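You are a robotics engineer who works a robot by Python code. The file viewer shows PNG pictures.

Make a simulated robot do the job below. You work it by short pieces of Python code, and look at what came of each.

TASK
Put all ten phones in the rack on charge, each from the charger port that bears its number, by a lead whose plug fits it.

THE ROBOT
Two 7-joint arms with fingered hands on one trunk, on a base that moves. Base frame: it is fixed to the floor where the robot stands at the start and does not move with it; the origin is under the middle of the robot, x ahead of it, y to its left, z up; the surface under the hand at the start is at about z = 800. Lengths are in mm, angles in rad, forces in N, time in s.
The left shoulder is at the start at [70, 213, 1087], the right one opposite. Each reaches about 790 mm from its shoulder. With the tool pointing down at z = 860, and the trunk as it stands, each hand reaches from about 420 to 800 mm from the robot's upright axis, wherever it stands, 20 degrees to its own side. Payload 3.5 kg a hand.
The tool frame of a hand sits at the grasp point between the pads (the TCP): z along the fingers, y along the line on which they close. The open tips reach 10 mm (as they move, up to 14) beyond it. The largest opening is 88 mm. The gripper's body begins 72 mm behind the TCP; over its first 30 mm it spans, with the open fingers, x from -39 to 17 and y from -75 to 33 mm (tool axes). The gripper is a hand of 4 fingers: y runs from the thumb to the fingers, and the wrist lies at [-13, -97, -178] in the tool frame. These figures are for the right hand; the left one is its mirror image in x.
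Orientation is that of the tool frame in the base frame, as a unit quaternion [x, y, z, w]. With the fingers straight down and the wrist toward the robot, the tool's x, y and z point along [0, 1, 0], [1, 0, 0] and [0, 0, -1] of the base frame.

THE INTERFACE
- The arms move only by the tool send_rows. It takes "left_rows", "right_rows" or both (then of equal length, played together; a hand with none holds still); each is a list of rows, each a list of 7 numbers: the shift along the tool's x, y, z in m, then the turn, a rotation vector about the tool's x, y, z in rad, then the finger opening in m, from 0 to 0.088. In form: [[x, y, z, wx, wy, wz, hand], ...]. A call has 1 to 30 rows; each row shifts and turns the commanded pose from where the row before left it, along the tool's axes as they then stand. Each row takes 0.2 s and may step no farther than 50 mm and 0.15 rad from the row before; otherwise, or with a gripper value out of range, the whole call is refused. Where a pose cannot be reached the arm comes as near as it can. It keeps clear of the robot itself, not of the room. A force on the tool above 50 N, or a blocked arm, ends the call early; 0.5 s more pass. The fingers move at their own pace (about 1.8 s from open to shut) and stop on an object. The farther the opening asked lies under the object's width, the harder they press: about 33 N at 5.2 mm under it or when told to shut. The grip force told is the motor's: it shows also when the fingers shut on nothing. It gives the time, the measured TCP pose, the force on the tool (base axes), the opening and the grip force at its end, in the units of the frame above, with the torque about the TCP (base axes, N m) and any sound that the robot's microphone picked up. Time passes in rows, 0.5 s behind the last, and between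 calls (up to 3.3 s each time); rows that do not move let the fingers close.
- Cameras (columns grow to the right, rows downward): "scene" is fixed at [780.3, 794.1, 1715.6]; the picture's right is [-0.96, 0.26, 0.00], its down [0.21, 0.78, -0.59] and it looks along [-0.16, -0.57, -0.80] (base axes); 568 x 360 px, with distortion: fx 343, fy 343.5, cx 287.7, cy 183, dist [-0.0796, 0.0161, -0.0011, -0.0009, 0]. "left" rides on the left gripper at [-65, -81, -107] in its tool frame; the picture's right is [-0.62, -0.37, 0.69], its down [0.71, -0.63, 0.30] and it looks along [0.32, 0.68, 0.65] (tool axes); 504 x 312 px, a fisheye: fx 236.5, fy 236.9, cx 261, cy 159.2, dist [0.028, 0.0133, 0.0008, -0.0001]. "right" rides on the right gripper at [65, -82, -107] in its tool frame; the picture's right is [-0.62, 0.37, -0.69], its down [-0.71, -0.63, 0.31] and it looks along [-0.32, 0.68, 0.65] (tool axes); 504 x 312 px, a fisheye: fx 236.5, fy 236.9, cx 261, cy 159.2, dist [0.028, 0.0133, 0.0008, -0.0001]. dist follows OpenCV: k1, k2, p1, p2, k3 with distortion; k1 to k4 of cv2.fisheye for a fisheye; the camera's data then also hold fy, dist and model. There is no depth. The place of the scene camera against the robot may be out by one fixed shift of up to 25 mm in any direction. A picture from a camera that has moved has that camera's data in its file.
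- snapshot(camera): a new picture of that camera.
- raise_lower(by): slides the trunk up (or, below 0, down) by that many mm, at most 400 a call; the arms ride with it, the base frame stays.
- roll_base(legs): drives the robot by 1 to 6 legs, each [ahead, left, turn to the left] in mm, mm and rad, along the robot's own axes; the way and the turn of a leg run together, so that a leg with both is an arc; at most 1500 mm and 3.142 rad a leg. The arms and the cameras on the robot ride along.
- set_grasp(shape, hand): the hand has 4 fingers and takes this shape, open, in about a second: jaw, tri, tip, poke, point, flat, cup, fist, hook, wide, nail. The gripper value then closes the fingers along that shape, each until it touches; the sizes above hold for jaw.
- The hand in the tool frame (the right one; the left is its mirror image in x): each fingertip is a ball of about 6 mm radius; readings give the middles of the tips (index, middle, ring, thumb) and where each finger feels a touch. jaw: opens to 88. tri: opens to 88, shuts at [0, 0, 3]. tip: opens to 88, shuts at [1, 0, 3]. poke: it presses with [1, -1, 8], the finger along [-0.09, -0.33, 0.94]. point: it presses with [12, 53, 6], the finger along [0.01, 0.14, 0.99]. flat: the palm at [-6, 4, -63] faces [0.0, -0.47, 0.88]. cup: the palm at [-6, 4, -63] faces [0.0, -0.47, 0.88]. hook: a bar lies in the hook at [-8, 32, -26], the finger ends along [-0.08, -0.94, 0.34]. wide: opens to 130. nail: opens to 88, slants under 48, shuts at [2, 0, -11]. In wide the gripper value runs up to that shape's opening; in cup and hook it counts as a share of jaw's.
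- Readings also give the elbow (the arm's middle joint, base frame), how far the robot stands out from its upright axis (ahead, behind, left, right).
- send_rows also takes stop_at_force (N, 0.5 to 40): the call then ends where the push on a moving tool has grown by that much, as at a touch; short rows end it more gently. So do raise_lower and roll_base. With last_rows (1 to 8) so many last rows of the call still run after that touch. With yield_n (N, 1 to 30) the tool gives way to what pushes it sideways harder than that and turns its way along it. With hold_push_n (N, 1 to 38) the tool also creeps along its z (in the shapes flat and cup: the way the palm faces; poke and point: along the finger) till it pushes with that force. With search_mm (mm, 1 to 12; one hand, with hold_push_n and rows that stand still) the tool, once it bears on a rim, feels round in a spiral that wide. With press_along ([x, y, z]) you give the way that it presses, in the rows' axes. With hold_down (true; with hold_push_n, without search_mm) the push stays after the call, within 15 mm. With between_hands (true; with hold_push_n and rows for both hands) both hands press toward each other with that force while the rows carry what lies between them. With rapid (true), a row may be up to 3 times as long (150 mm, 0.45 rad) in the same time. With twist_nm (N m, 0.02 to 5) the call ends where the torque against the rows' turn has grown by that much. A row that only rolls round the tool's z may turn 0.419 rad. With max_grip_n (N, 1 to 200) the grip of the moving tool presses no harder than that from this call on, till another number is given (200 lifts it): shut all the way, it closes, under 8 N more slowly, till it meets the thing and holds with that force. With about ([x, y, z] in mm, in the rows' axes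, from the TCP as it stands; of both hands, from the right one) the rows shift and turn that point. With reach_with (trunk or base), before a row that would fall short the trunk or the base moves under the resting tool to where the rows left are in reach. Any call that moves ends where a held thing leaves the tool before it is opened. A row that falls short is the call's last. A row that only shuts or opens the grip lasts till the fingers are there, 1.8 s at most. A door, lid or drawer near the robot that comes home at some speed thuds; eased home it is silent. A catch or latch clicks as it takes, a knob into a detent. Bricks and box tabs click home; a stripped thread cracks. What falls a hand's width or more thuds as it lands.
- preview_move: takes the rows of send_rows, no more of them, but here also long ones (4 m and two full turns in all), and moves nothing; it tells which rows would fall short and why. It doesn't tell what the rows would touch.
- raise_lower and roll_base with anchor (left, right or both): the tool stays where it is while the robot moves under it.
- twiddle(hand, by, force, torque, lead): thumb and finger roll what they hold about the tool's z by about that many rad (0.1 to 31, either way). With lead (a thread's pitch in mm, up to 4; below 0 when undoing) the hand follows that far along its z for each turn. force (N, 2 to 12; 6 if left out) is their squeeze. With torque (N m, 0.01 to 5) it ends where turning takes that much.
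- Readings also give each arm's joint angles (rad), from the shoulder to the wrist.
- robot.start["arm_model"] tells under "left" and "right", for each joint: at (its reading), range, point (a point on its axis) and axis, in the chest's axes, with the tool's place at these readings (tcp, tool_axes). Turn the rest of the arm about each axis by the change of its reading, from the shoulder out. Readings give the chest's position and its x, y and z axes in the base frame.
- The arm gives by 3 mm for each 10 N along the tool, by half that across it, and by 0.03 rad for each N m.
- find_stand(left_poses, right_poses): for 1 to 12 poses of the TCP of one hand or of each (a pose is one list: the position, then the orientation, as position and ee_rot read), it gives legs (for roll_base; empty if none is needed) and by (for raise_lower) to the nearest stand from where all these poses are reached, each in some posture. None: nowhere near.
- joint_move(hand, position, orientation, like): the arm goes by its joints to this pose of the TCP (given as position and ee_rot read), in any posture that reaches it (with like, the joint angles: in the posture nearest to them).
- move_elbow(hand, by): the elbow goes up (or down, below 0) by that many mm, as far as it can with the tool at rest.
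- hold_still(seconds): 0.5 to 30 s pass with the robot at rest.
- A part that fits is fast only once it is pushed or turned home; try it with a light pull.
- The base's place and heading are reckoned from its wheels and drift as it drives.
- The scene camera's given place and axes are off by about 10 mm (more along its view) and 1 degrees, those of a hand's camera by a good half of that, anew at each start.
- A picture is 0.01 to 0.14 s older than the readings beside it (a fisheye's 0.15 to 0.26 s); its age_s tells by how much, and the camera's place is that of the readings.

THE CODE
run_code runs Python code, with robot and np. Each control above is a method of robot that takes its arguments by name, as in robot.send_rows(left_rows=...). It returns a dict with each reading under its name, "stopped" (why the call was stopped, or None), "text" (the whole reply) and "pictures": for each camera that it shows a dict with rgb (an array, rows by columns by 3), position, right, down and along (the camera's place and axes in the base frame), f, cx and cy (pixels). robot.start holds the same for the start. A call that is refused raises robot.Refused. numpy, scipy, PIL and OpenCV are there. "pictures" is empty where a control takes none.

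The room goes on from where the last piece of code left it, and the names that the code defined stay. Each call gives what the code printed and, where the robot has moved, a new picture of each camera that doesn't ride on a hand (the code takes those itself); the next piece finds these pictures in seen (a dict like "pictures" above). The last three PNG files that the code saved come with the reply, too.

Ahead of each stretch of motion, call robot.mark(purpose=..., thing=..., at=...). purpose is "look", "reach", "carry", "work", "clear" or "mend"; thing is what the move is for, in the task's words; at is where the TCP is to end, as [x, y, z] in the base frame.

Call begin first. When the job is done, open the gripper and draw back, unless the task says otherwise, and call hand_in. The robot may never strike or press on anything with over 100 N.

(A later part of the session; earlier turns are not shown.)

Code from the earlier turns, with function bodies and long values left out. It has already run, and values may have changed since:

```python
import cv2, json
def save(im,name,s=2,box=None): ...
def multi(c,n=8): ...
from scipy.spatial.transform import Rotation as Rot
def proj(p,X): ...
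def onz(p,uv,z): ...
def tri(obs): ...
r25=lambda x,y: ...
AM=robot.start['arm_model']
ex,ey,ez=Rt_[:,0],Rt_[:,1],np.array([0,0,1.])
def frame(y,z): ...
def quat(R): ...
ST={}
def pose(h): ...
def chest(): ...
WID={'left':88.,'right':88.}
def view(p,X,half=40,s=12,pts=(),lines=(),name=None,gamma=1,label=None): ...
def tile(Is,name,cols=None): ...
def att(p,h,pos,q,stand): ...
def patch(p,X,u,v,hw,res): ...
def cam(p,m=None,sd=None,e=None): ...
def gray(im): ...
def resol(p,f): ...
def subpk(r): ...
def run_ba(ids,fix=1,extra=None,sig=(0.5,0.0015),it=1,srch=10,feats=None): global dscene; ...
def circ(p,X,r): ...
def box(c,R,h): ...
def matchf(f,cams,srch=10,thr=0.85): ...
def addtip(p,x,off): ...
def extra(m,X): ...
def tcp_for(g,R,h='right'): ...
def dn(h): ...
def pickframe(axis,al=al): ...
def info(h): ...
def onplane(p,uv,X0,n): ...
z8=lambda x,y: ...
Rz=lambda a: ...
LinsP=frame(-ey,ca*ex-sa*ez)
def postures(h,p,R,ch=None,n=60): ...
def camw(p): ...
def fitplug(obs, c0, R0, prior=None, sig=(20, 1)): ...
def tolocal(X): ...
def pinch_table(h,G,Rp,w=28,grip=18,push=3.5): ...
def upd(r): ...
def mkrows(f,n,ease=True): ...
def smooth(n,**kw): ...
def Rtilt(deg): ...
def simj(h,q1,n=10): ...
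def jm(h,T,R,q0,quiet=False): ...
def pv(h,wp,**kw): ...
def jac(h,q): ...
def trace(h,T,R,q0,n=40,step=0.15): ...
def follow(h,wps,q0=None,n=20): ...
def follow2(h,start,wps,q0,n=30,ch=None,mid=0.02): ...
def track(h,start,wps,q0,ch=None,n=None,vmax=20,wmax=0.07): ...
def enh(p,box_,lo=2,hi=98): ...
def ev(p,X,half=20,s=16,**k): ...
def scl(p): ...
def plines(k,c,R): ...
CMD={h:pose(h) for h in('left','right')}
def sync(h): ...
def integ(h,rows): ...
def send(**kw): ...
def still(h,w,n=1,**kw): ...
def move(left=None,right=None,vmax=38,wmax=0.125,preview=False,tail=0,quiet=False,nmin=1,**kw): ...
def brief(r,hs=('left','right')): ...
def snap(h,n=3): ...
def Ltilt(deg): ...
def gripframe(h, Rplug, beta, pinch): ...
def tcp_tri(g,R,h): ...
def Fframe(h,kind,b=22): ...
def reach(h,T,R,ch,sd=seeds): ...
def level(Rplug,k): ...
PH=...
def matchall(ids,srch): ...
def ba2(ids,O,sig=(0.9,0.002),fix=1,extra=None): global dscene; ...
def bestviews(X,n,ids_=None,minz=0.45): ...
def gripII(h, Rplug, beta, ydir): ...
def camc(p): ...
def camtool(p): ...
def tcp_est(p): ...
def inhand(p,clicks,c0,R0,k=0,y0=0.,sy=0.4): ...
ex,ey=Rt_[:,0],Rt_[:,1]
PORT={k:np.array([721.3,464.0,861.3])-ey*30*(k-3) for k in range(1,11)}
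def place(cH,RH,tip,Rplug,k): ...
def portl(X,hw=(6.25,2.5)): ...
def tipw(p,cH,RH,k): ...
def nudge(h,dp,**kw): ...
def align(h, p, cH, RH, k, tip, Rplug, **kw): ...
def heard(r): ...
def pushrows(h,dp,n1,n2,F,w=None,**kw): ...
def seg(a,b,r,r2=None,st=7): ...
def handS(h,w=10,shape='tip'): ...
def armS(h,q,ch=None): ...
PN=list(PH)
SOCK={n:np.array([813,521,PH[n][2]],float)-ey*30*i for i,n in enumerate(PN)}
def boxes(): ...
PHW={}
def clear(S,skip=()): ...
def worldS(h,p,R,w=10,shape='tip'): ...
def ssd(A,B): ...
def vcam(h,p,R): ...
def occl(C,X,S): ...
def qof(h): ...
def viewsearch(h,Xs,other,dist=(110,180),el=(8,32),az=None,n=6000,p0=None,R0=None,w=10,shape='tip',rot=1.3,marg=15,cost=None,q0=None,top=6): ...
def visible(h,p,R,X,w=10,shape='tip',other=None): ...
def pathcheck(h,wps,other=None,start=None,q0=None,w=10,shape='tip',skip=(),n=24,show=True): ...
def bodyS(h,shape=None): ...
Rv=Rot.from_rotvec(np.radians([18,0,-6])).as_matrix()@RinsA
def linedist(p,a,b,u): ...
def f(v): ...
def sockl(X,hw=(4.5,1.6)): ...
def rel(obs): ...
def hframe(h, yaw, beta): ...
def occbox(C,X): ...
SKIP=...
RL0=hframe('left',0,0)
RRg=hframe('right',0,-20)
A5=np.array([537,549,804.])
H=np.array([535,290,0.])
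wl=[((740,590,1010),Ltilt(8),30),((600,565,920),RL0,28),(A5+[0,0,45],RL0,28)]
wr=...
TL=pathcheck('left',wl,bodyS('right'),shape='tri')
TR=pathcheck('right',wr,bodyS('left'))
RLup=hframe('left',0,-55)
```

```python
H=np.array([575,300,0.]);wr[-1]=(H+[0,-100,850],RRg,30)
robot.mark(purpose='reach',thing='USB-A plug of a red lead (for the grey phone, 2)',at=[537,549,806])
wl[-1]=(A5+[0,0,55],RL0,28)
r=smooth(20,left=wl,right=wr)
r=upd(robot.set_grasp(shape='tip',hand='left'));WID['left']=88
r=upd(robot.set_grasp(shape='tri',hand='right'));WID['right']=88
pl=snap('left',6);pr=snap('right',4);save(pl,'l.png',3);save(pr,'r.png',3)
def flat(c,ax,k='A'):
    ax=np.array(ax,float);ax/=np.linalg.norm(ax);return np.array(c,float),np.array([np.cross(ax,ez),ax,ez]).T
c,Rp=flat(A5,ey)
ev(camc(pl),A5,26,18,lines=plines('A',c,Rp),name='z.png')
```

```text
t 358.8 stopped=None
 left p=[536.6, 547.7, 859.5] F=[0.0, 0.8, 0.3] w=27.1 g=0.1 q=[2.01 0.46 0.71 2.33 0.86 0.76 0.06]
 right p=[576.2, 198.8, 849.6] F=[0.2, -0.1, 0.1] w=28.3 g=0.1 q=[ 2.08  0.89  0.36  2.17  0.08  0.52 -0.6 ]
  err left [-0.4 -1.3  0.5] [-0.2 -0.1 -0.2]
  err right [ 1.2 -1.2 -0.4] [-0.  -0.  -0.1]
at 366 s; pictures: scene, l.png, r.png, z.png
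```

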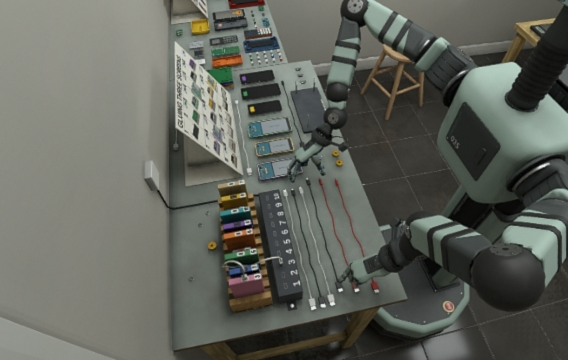

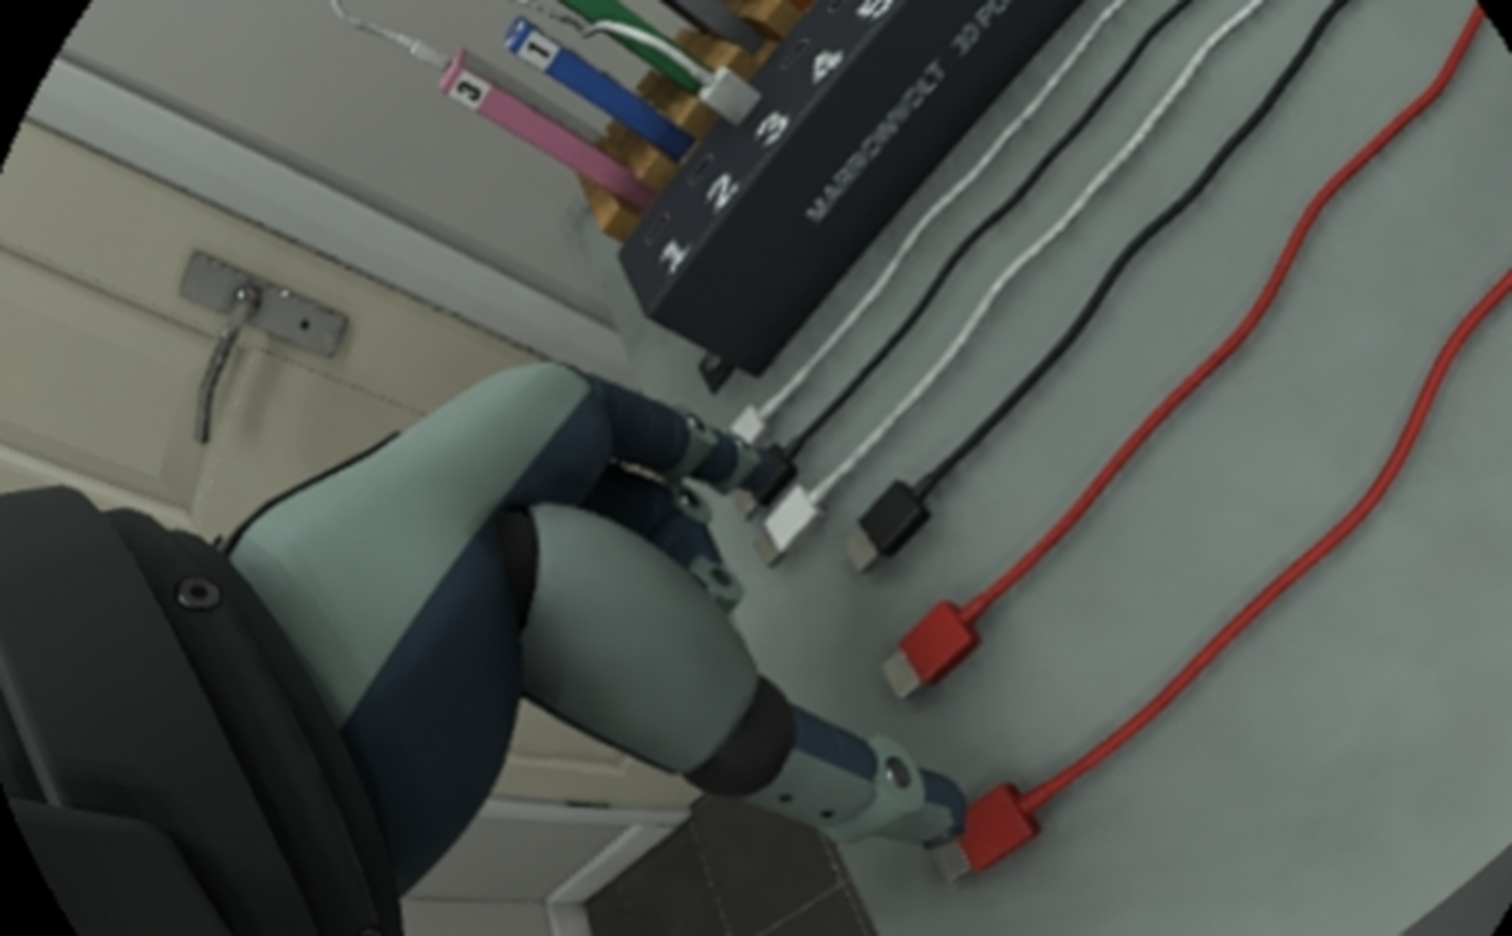

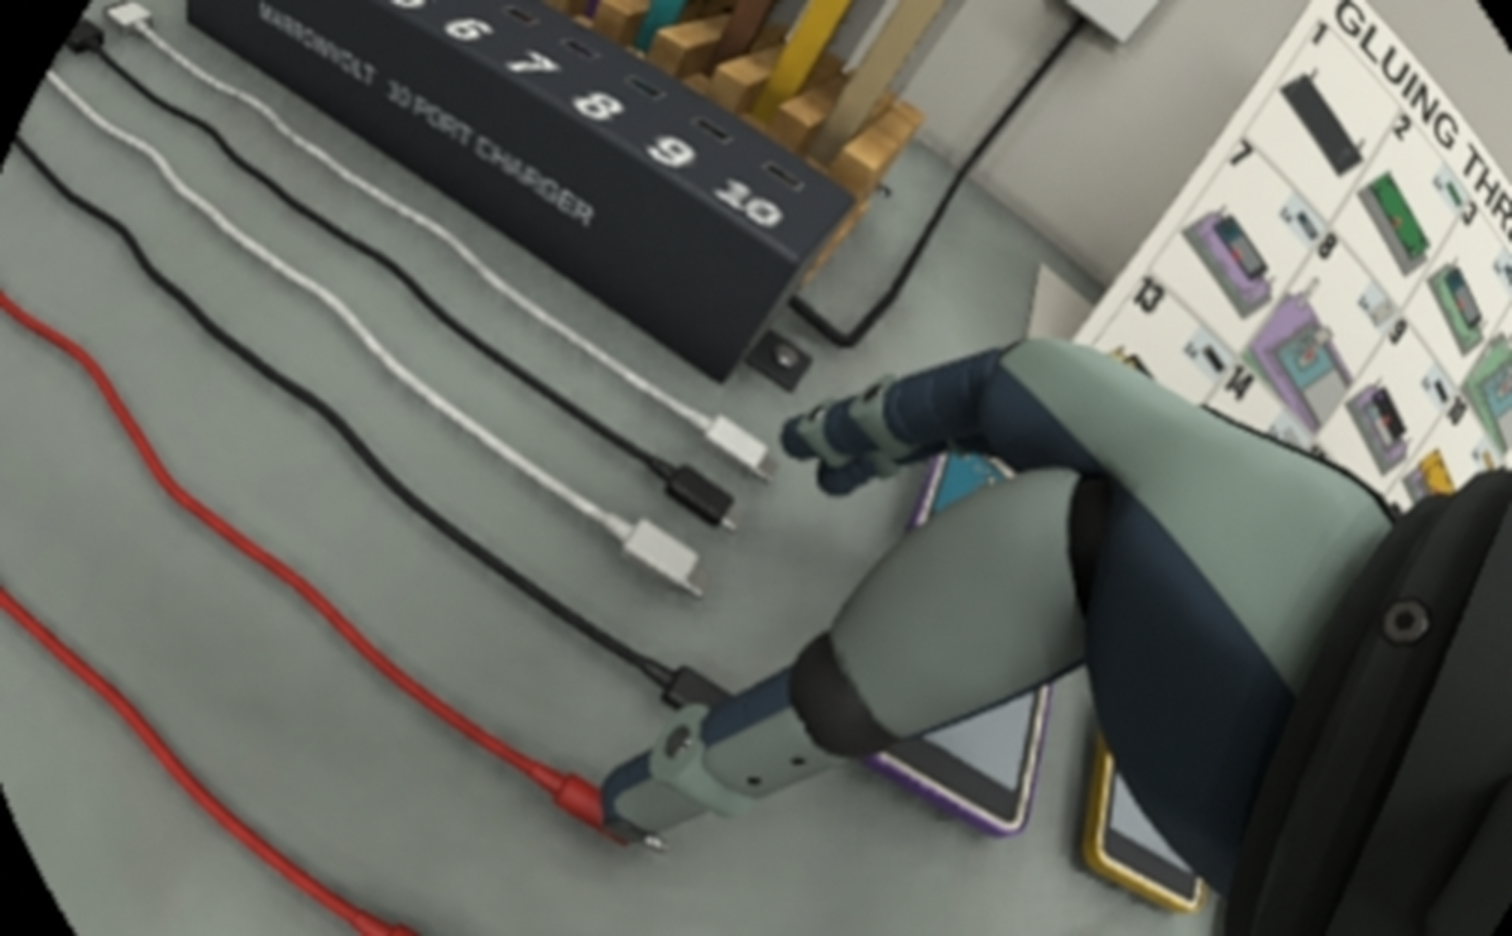

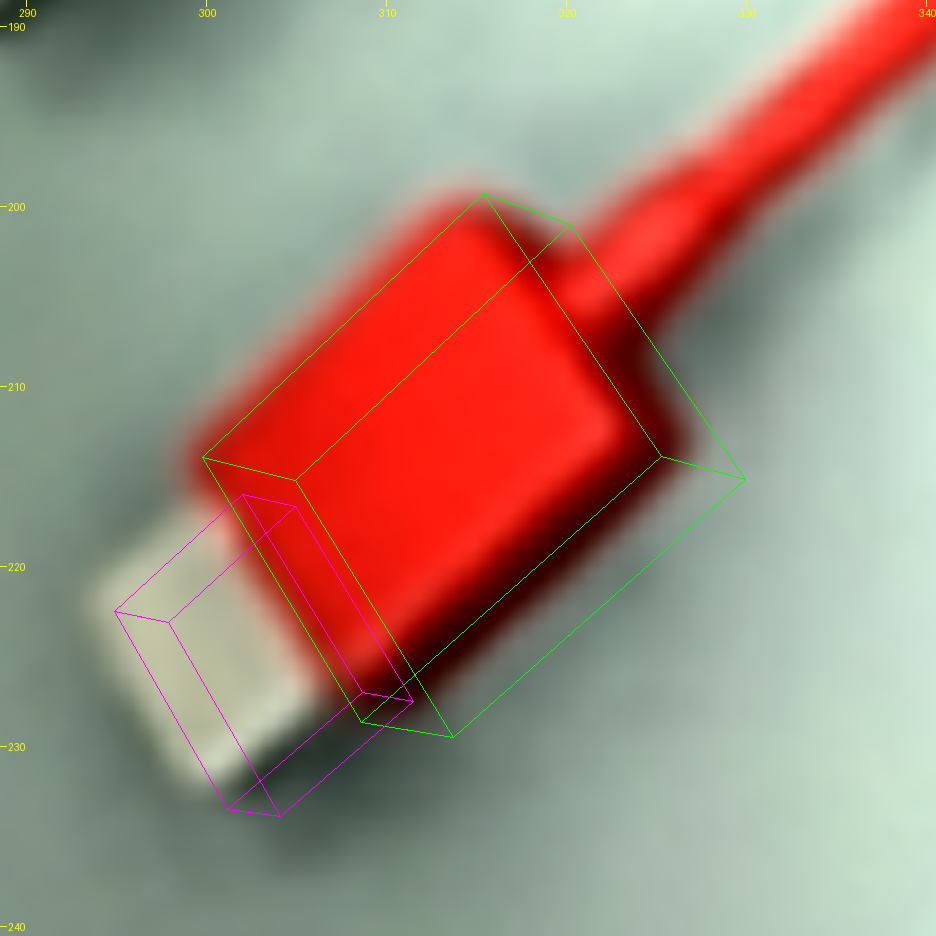

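```python
cl_=camc(pl);X=onz(cl_,proj(cl_,A5)+[-2.0,-1.2],804);print(X)
def tablepick(h,X,R,w=26,grip=8,hov=3.5,pre=None,n=7):
    T=tcp_for(X*[1,1,0]+[0,0,806+hov],R,h)
    wp=(pre or [])+[(T+[0,0,18],R,w),(T,R,w)]
    smooth(n,**{h:wp},quiet=True)
    r=nudge(h,[0,0,-hov-3],stop_at_force=1.5,nmin=3,quiet=True)
    p=snap(h,3);info(h)
    r=still(h,0,1,max_grip_n=grip);brief(r,[h]);info(h);return p
p0=tablepick('left',X,RL0)
pl=snap('left',3);c,Rp=flat(X,ey)
tile([ev(camc(p),X,36,13,lines=plines('A',c,Rp)) for p in(p0,pl)],'z.png')
```

```text
[539.156 549.848 804.   ]
t 370.9 stopped=stopped in row 3 (left hand): the force on the tool changed by as much as was asked; the commanded pose now lies on the row's line, as far along as the tool got
 left p=[538.3, 550.5, 810.2] F=[0.0, 0.2, 2.2] w=26.1 g=0.0 q=[ 1.84  0.46  0.67  2.22  0.72  0.87 -0.09]
   touch [[-2.2, 21.2, 10.9], None, None, None]
  err left [-0.9  0.2  4.7] [-0.2 -0.2 -0.2]
  tips [[-0.7, 19.1, 3.9], [0.0, -19.7, 2.1]] mid [538.  550.2 807.2] touch [[-2.2, 21.2, 10.9], None, None, None]
t 371.8 stopped=None
 left p=[538.5, 550.4, 810.4] F=[0.1, 0.15, 1.1] w=9.9 g=3.4 q=[ 1.84  0.46  0.67  2.22  0.72  0.87 -0.09]
   touch [[-1.5, 12.2, 8.3], None, None, [0.3, -8.5, 2.9]]
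  tips [[0.4, 12.2, 3.6], [-0.1, -14.4, 2.9]] mid [537.4 550.6 807.1] touch [[-1.5, 12.2, 8.3], None, None, [0.3, -8.5, 2.9]]
at 372 s; pictures: scene, z.png
```

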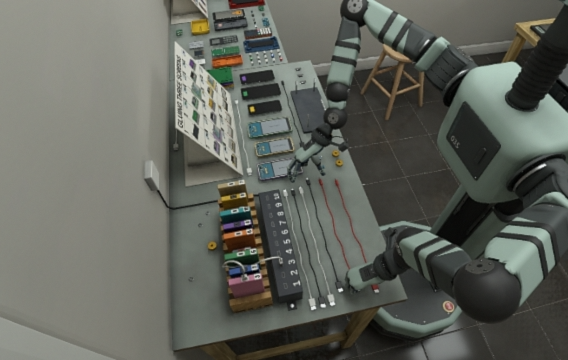

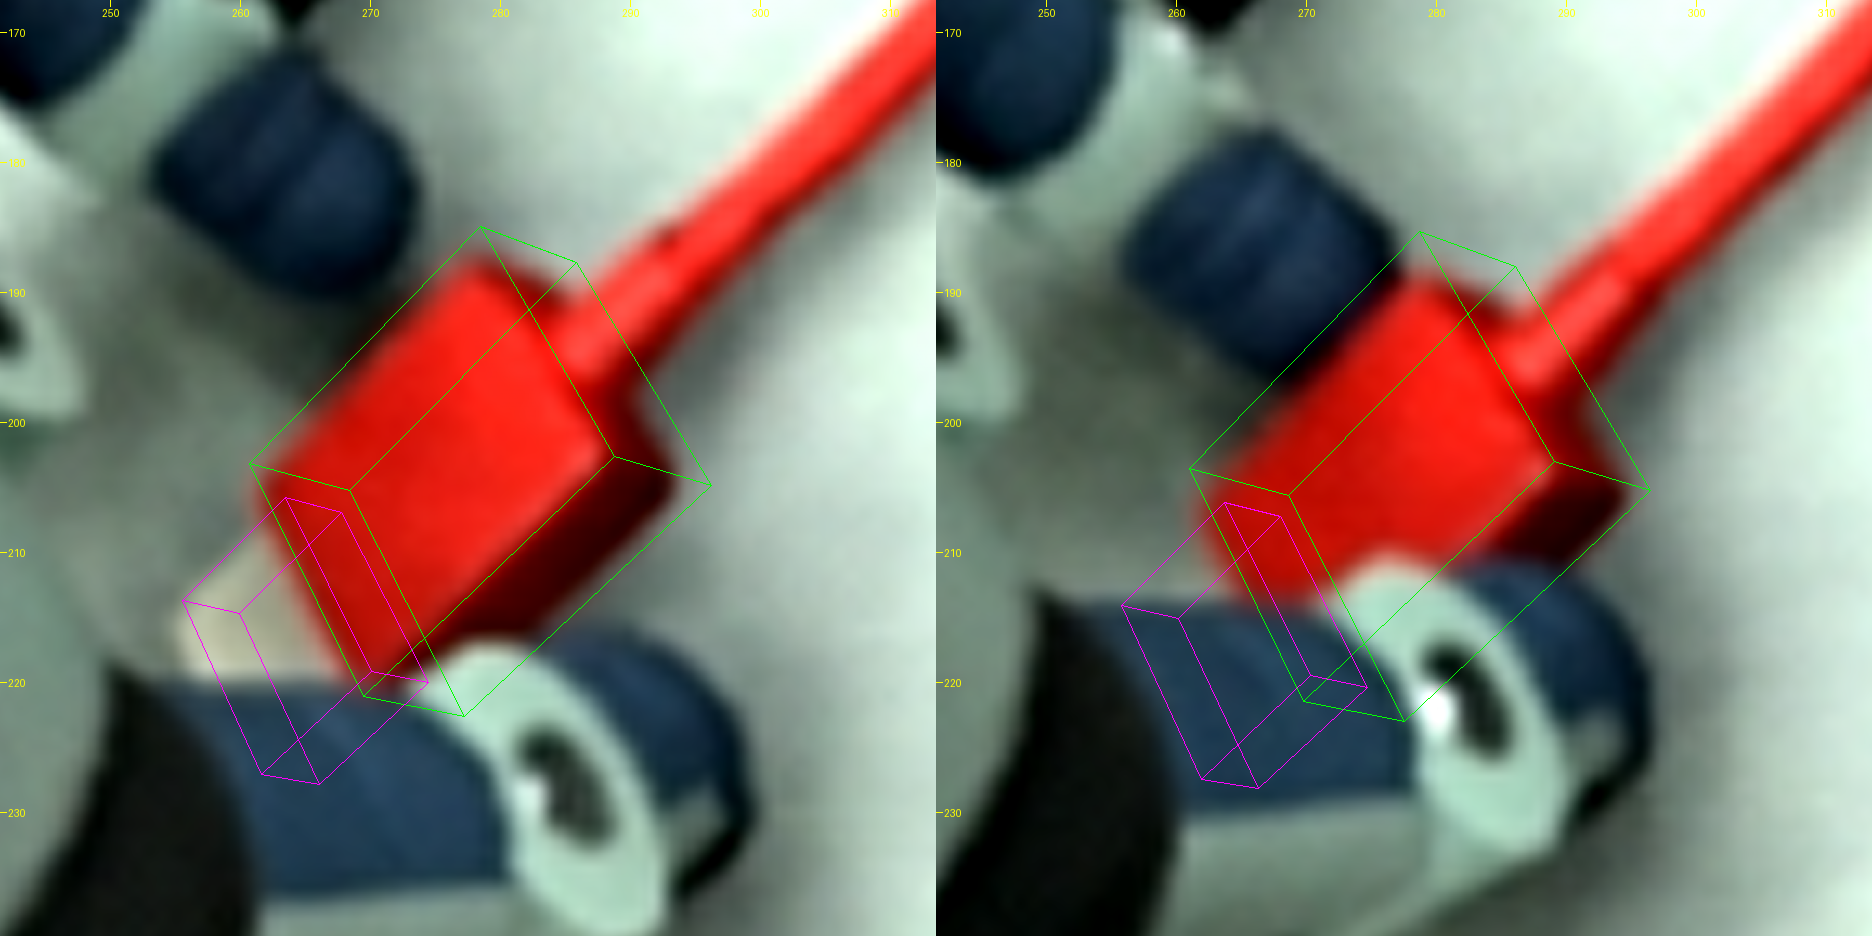

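```python
def Ry(d): return Rot.from_rotvec(np.radians(d)*ey).as_matrix()
p,R=CMD['left']
r=move(left=(p+[0,0,-2.0],Ry(-4)@R,0),nmin=2,tail=2,max_grip_n=9);info('left')
pl=snap('left',3);I0=ev(camc(pl),X,36,13)
robot.mark(purpose='carry',thing='red lead, lifted by its A plug so that the barrel plug hangs',at=[575,300,1165])
p,R=CMD['left']
r=move(left=(p+[0,-3,22],R,0),nmin=4);info('left')
pl=snap('left',3)
tile([I0,ev(camc(pl),X+[0,0,20],36,13)],'z.png')
```

```text
t 372.8 stopped=None
 left p=[536.6, 549.0, 810.6] F=[-1.91, 0.3, 9.62] w=11.1 g=9.1 q=[ 1.82  0.45  0.65  2.24  0.72  0.98 -0.08]
   touch [[0.5, 7.3, 2.2], None, None, [-0.4, -12.5, 7.3]]
  err left [-1.7 -1.5  2.4] [0.2 0.6 0.1]
  tips [[-0.6, 9.9, 3.4], [0.6, -12.6, 1.9]] mid [535.4 549.  807.9] touch [[0.5, 7.3, 2.2], None, None, [-0.4, -12.5, 7.3]]
t 373.9 stopped=None
 left p=[537.5, 547.3, 829.7] F=[0.6, 0.1, 0.1] w=11.1 g=9.6 q=[1.88 0.44 0.68 2.28 0.81 0.94 0.01]
   touch [[-0.9, 6.8, 2.6], None, None, [0.0, -8.3, 3.1]]
  err left [-0.8 -0.2 -0.5] [0.3 0.5 0.1]
  tips [[0.3, 10.5, 3.3], [-0.7, -13.7, 1.7]] mid [536.1 547.2 827.1] touch [[-0.9, 6.8, 2.6], None, None, [0.0, -8.3, 3.1]]
at 374 s; pictures: scene, z.png
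```

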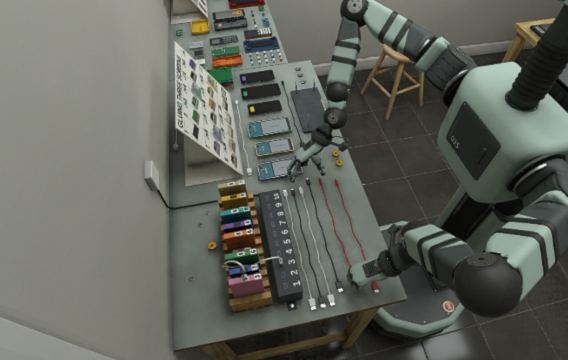

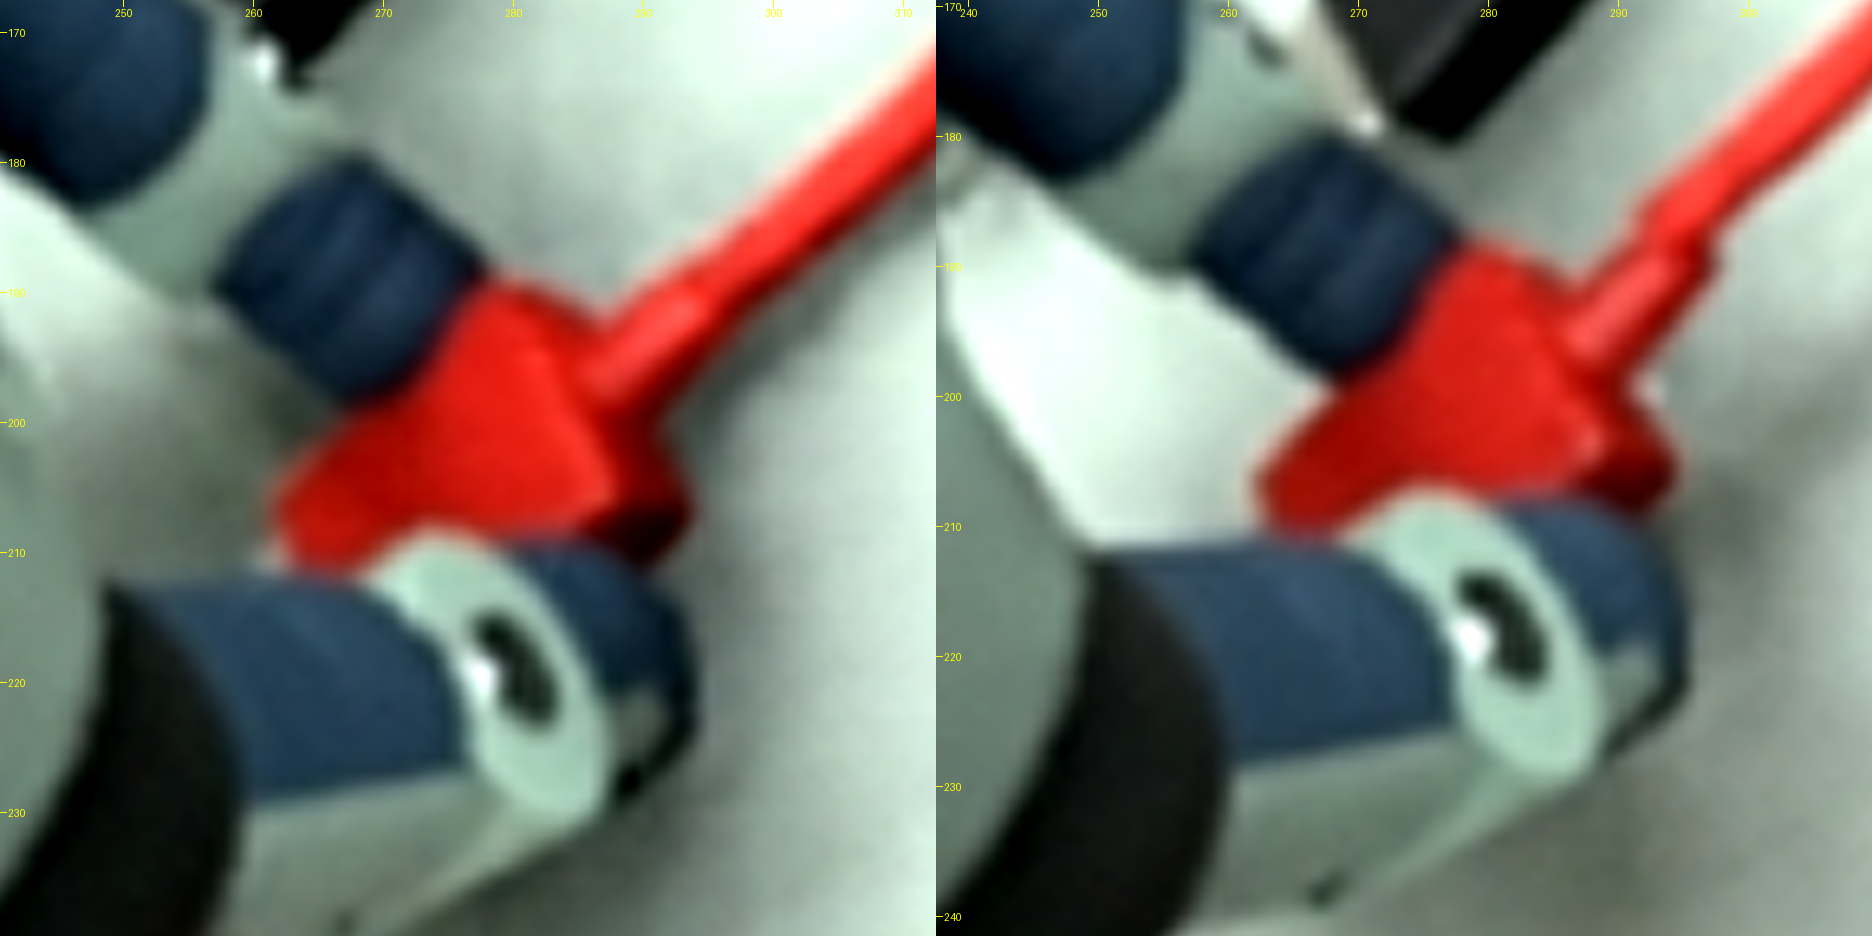

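```python
oth=bodyS('right')
for pit,lean,yaw in((0,0,0),(20,0,0),(20,0,-20),(0,20,-45),(0,44,-90),(0,60,-90)):
    Rl=Ry(-pit)@hframe('left',yaw,lean);Rm=Rot.from_matrix([CMD['left'][1],Rl]).mean().as_matrix()
    wl=[((545,520,930),CMD['left'][1],0),((562,420,1070),Rm,0),(H+[0,0,1165],Rl,0)]
    print(pit,lean,yaw,end=' ');pathcheck('left',wl,oth,skip=('table',))
```

```text
0 0 0 left rows 11 hand (np.float64(109.8), 'charger', np.float64(0.0)) arm (np.float64(197.1), 'charger') other 178 ikerr 0.0 margin 0.12 [ 2.58 -0.17  1.25  1.48  1.19 -0.39  0.07]
20 0 0 left rows 11 hand (np.float64(109.8), 'charger', np.float64(0.0)) arm (np.float64(197.1), 'charger') other 163 ikerr 0.0 margin 0.11 [ 2.63 -0.18  1.3   1.76  1.25 -0.    0.35]
20 0 -20 left rows 11 hand (np.float64(109.8), 'charger', np.float64(0.0)) arm (np.float64(197.1), 'charger') other 179 ikerr 0.0 margin 0.11 [ 2.58 -0.02  1.31  1.87  1.07  0.1  -0.02]
0 20 -45 left rows 11 hand (np.float64(109.8), 'charger', np.float64(0.0)) arm (np.float64(197.1), 'charger') other 180 ikerr 0.0 margin 0.12 [ 2.57 -0.04  1.27  1.64  0.96 -0.25 -0.67]
0 44 -90 left rows 16 hand (np.float64(109.8), 'charger', np.float64(0.0)) arm (np.float64(197.1), 'charger') other 176 ikerr 0.0 margin 0.10 [ 2.45  0.26  1.28  1.97  0.61  0.06 -1.5 ]
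0 60 -90 left rows 17 hand (np.float64(109.8), 'charger', np.float64(0.0)) arm (np.float64(197.1), 'charger') other 173 ikerr 0.0 margin 0.08 [ 2.45  0.24  1.28  2.13  0.65  0.42 -1.55]
at 374 s; pictures: none, as the robot has not moved
```

```python
Rl=hframe('left',-55,25);Rm=Rot.from_matrix([CMD['left'][1],Rl]).mean().as_matrix()
wl=[((560,515,930),CMD['left'][1],0),((572,400,1050),Rm,0),(H+[0,0,1115],Rl,0)]
r=smooth(17,left=wl,quiet=True)
r=smooth(9,left=(H+[0,0,1168],Rl,0));info('left')
pr=snap('right',1);pl=snap('left',1);save(pl,'l.png',3);save(pr,'r.png',3)
```

```text
t 380.6 stopped=None
 left p=[578.3, 299.1, 1168.3] F=[0.2, -1.0, -0.8] w=11.2 g=8.9 q=[ 2.56  0.    1.27  1.69  0.91 -0.21 -0.83]
   touch [[-1.6, 6.8, 2.8], None, None, [-0.1, -8.9, 1.7]]
  err left [ 3.3 -0.9  0.3] [-0.2  0.4  0.3]
  tips [[-1.4, 10.2, 3.2], [-0.1, -12.6, 2.0]] mid [ 578.   300.3 1165.6] touch [[-1.6, 6.8, 2.8], None, None, [-0.1, -8.9, 1.7]]
at 382 s; pictures: scene, l.png, r.png
```

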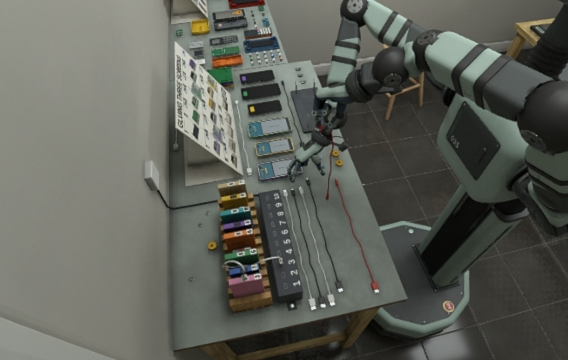

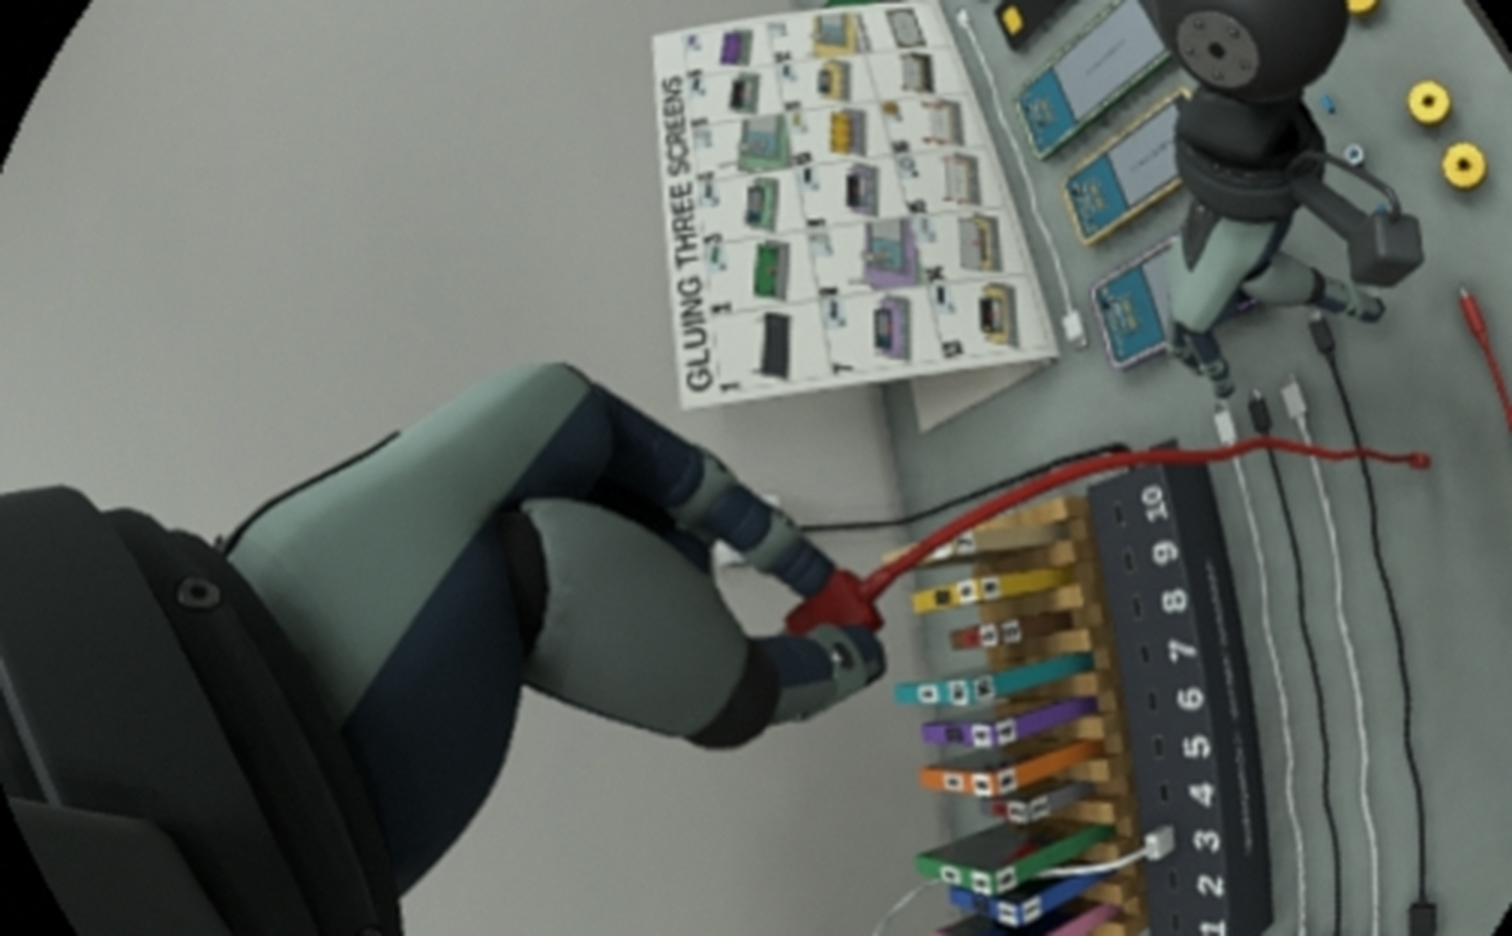

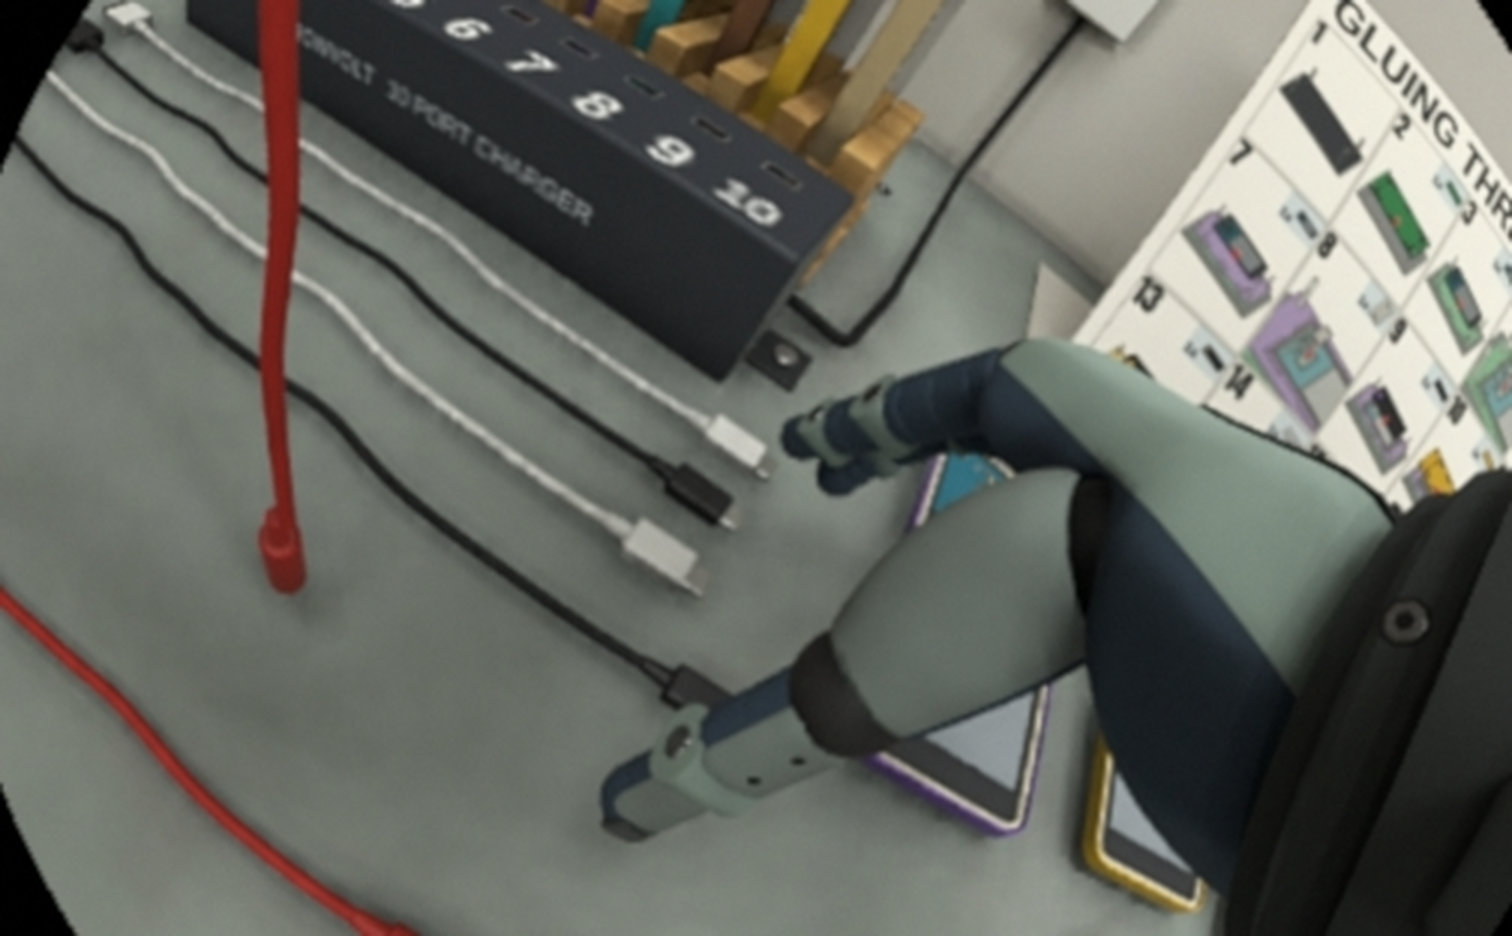

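```python
def settle(h,maxn=14):
    last=None
    for i in range(maxn):
        r=robot.snapshot(camera=h);im=cv2.GaussianBlur(r['pictures'][h]['rgb'].astype(np.float32),(0,0),1.5)
        if last is not None:
            d=np.abs(im-last).max()
            if d<12: break
        last=im
    print('settled after',i,round(float(d)))
settle('right')
pr=snap('right',5);pl=snap('left',5);ps=multi('scene',8);cr,cl_,cs=camc(pr),camc(pl),scl(ps)
X,e=tri([(cr,(94,187)),(cl_,(473,153))]);print(X,e)
tile([ev(cr,X,24,13),ev(cl_,X,16,19),ev(cs,X,16,19)],'z.png')
```

```text
settled after 1 10
[526.786 280.73  839.786] [array([ 0.9, -1. ]), array([ 0.5, -0.1])]
at 383 s; pictures: z.png
```

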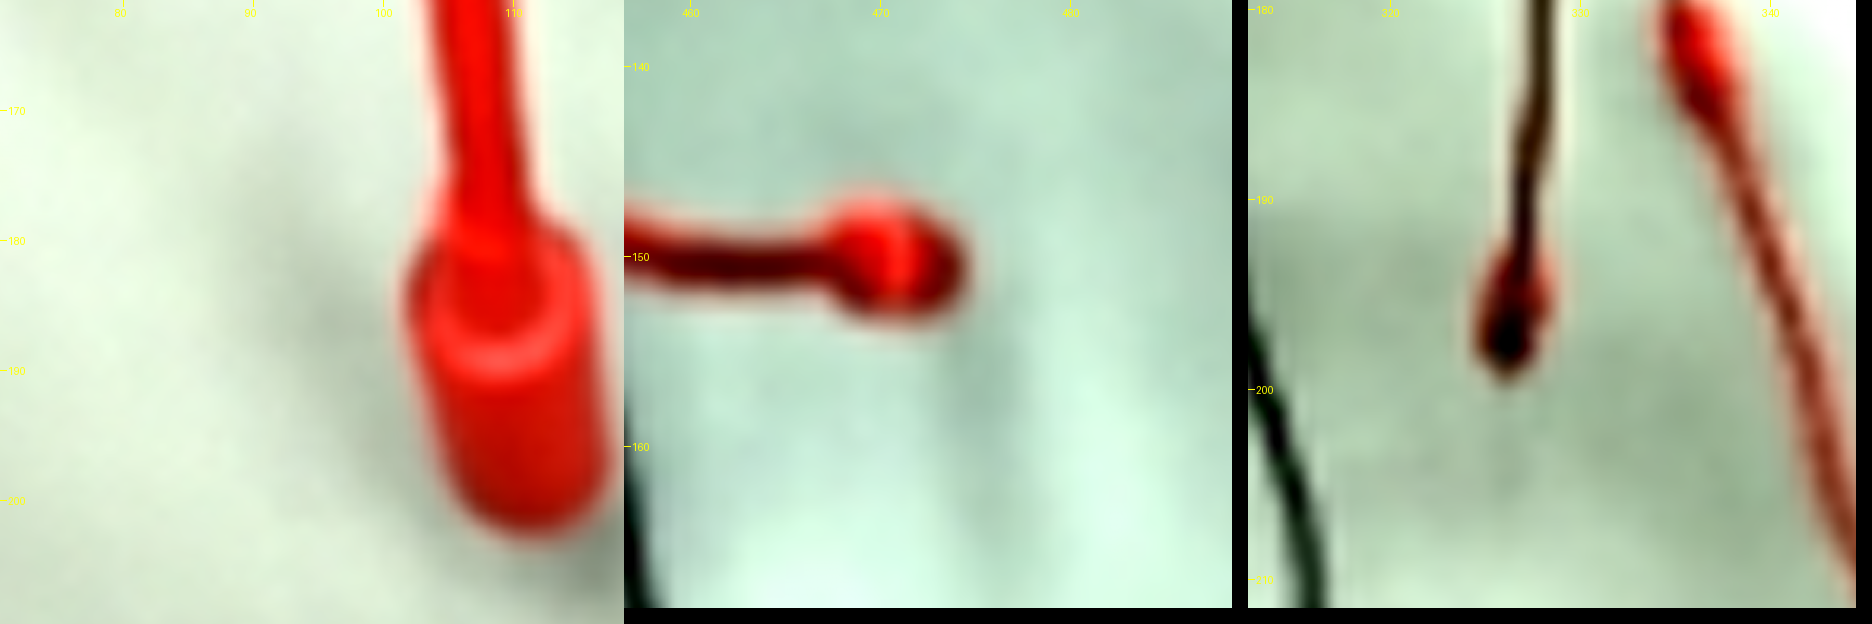

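```python
X,e=tri([(cr,(110,190.8)),(cl_,(471.1,150.4)),(cs,(326.5,195.8))]);print(X,e)
print(tri([(cr,(110,190.8)),(cs,(326.5,195.8))]),tri([(cr,(110,190.8)),(cl_,(471.1,150.4))]))
def cyl(c,a,r=4,hl=9.5):
    u=np.cross(a,[0.3,0.9,0.1]);u/=np.linalg.norm(u);v=np.cross(a,u);t=np.linspace(0,2*np.pi,25)[:,None]
    return [c+s*hl*a+r*(np.cos(t)*u+np.sin(t)*v) for s in(-1,1)]+[(np.array([c-20*a,c+(hl+8)*a]),(255,0,255))]
ev(cr,X,24,16,lines=cyl(X,-ez),name='z.png')
```

```text
[532.263 274.789 831.094] [array([-0.4,  0.7]), array([-0.7, -0. ]), array([0.2, 0.1])]
(array([532.806, 274.664, 831.541]), [array([ 0.2, -0.1]), array([0., 0.])]) (array([531.983, 275.009, 831.029]), [array([-1. ,  0.9]), array([-0.5,  0.1])])
at 383 s; pictures: z.png
```

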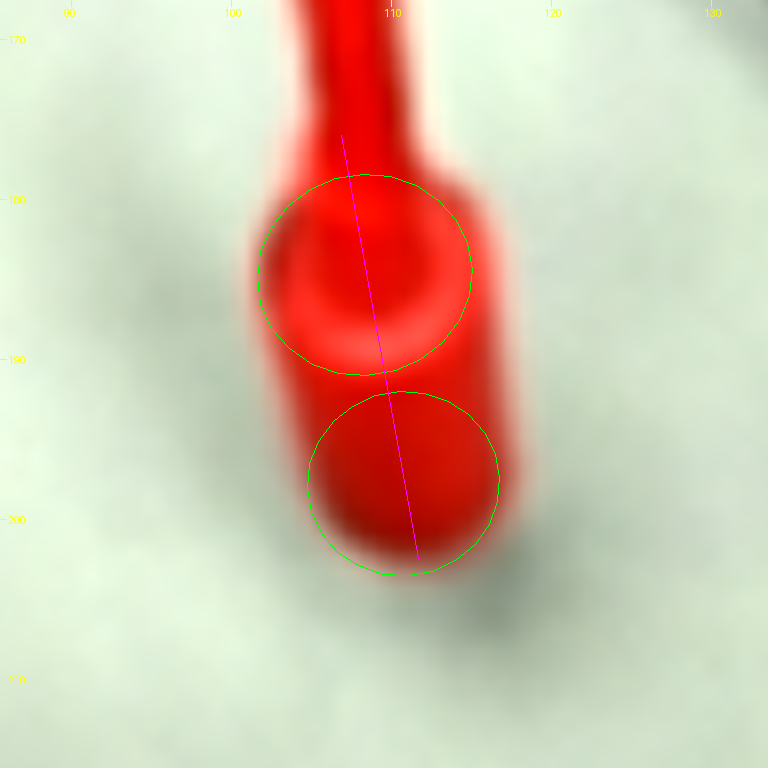

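```python
Xs=np.array([532.6,274.7,831.3]);RRg=hframe('right',0,-19)
g=Xs+[0,0,3.5];T=g-RRg@np.array([-1.2,0,2.7])
wr=[(T+[0,-35,3],RRg,30),(T,RRg,22)]
pathcheck('right',wr,bodyS('left'),shape='tri',skip=('table',))
robot.mark(purpose='reach',thing='barrel plug of the red lead, hanging',at=[float(x) for x in T])
r=smooth(10,right=wr,tail=1);print(ST['right_fingertips'])
pr=snap('right',4);ps=multi('scene',6);cr,cs=camc(pr),scl(ps)
t,R=tcp_est(pr);tips=t+np.array(ST['right_fingertips'])@R.T;print((tips-Xs).round(1))
tile([ev(cr,Xs,30,16,lines=cyl(Xs,-ez),pts=list(tips[[0,1,3]])),ev(cs,Xs,16,30,pts=[Xs]+list(tips[[0,1,3]]))],'z.png')
```

```text
right rows 2 hand (np.float64(42.2), 'charger', np.float64(0.0)) arm (np.float64(172.3), 'charger') other 159 ikerr 0.0 margin 0.21 [ 1.93  0.63  0.51  2.3   0.19  0.83 -0.32]
t 385.2 stopped=None
 right p=[532.6, 275.0, 837.5] F=[-0.2, 0.3, 0.6] w=22.5 g=0.2 q=[ 1.94  0.63  0.49  2.31  0.17  0.84 -0.34]
  err right [-0.   0.  -0.2] [-0.  -0.  -0.1]
[[7.1, 17.2, 3.5], [-7.8, 17.0, 3.0], [-21.2, -6.4, -45.7], [0.0, -16.6, 2.2]]
[[ 18.1   7.3   5.7]
 [ 17.4  -7.    1.3]
 [ -7.1 -34.6  43. ]
 [-15.9   1.5   4.6]]
at 385 s; pictures: scene, z.png
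```

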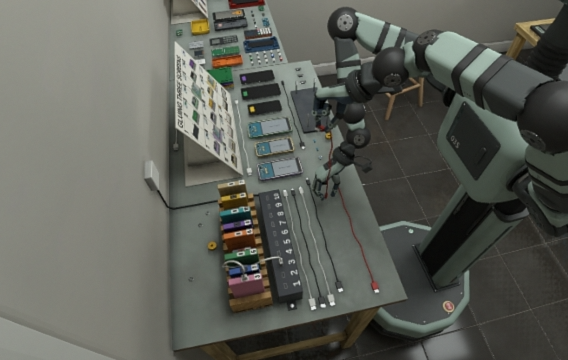

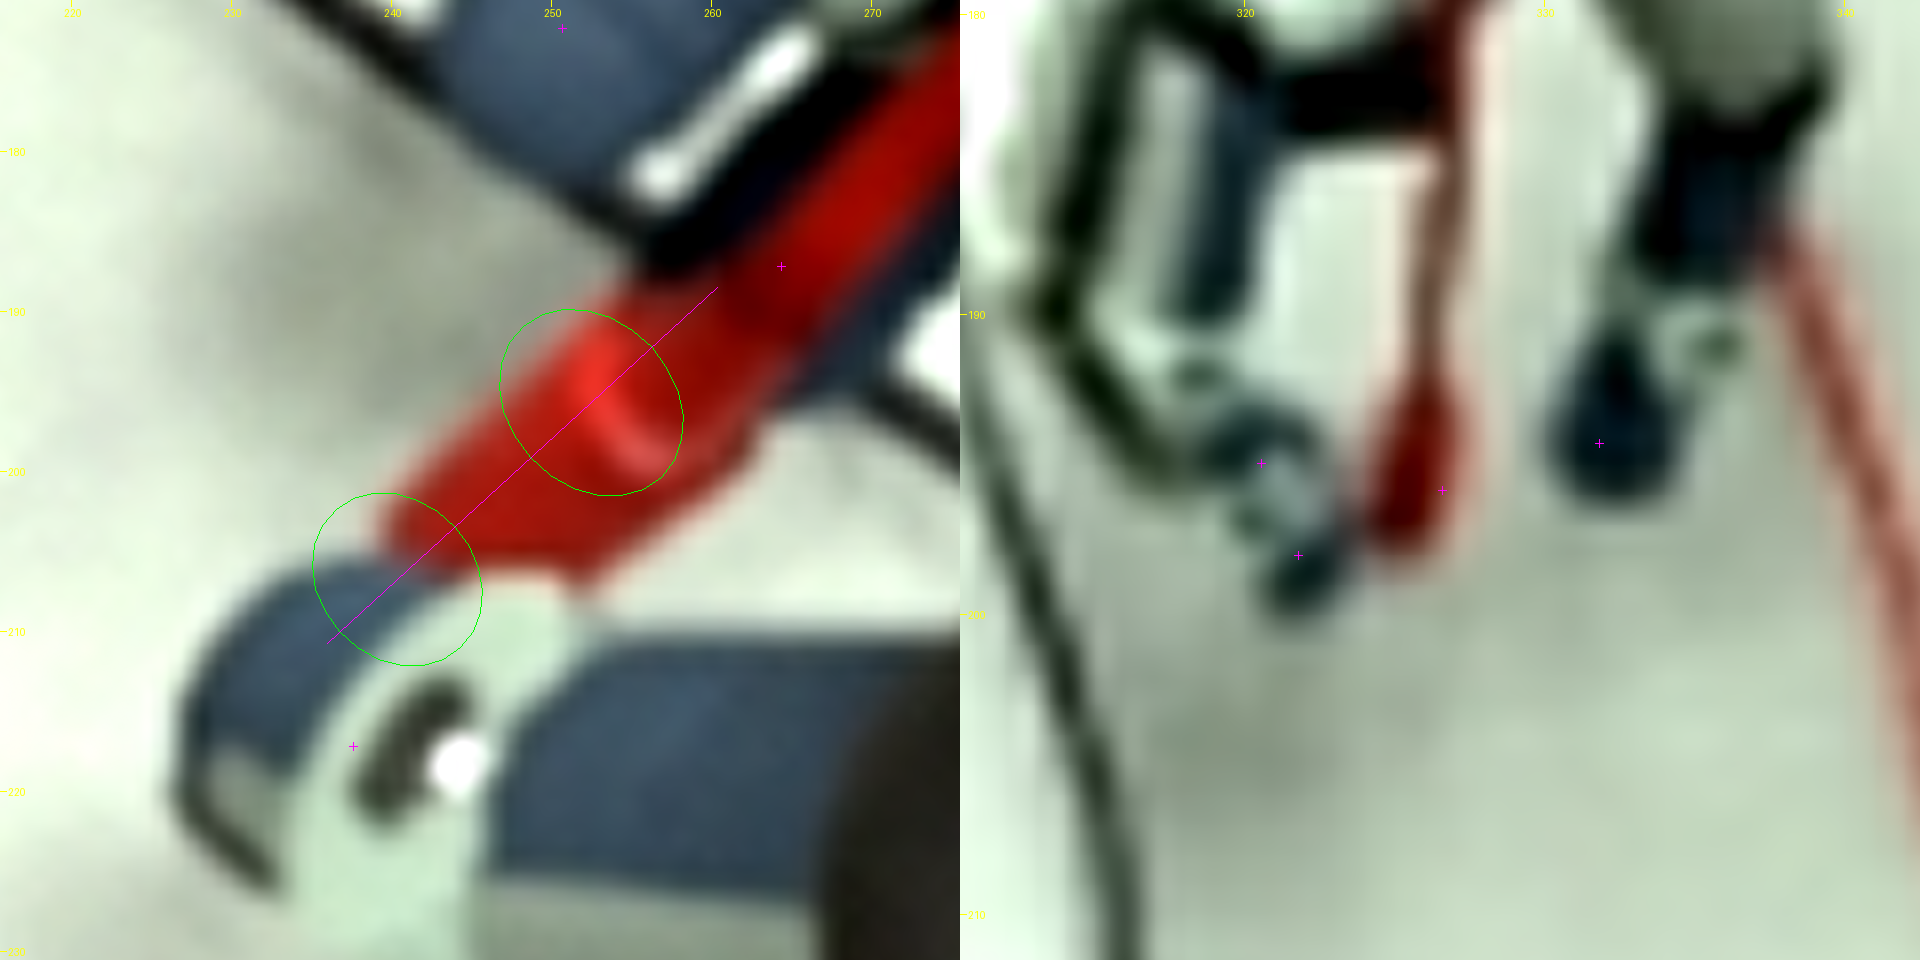

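```python
X2,e=tri([(cr,(250.5,199.7)),(cs,(325.4,195.3))]);print(X2,X2-Xs,e,'in hand',R.T@(X2-t))
pl=snap('left',4);cl_=camc(pl);save(pr,'r.png',3);ev(cl_,Xs+[0,0,40],50,10,name='z.png',pts=[Xs])
```

```text
[535.597 272.374 831.627] [ 2.997 -2.326  0.327] [array([0.5, 0. ]), array([0.1, 0.1])] in hand [-4.277  2.464  5.263]
at 385 s; pictures: r.png, z.png
```

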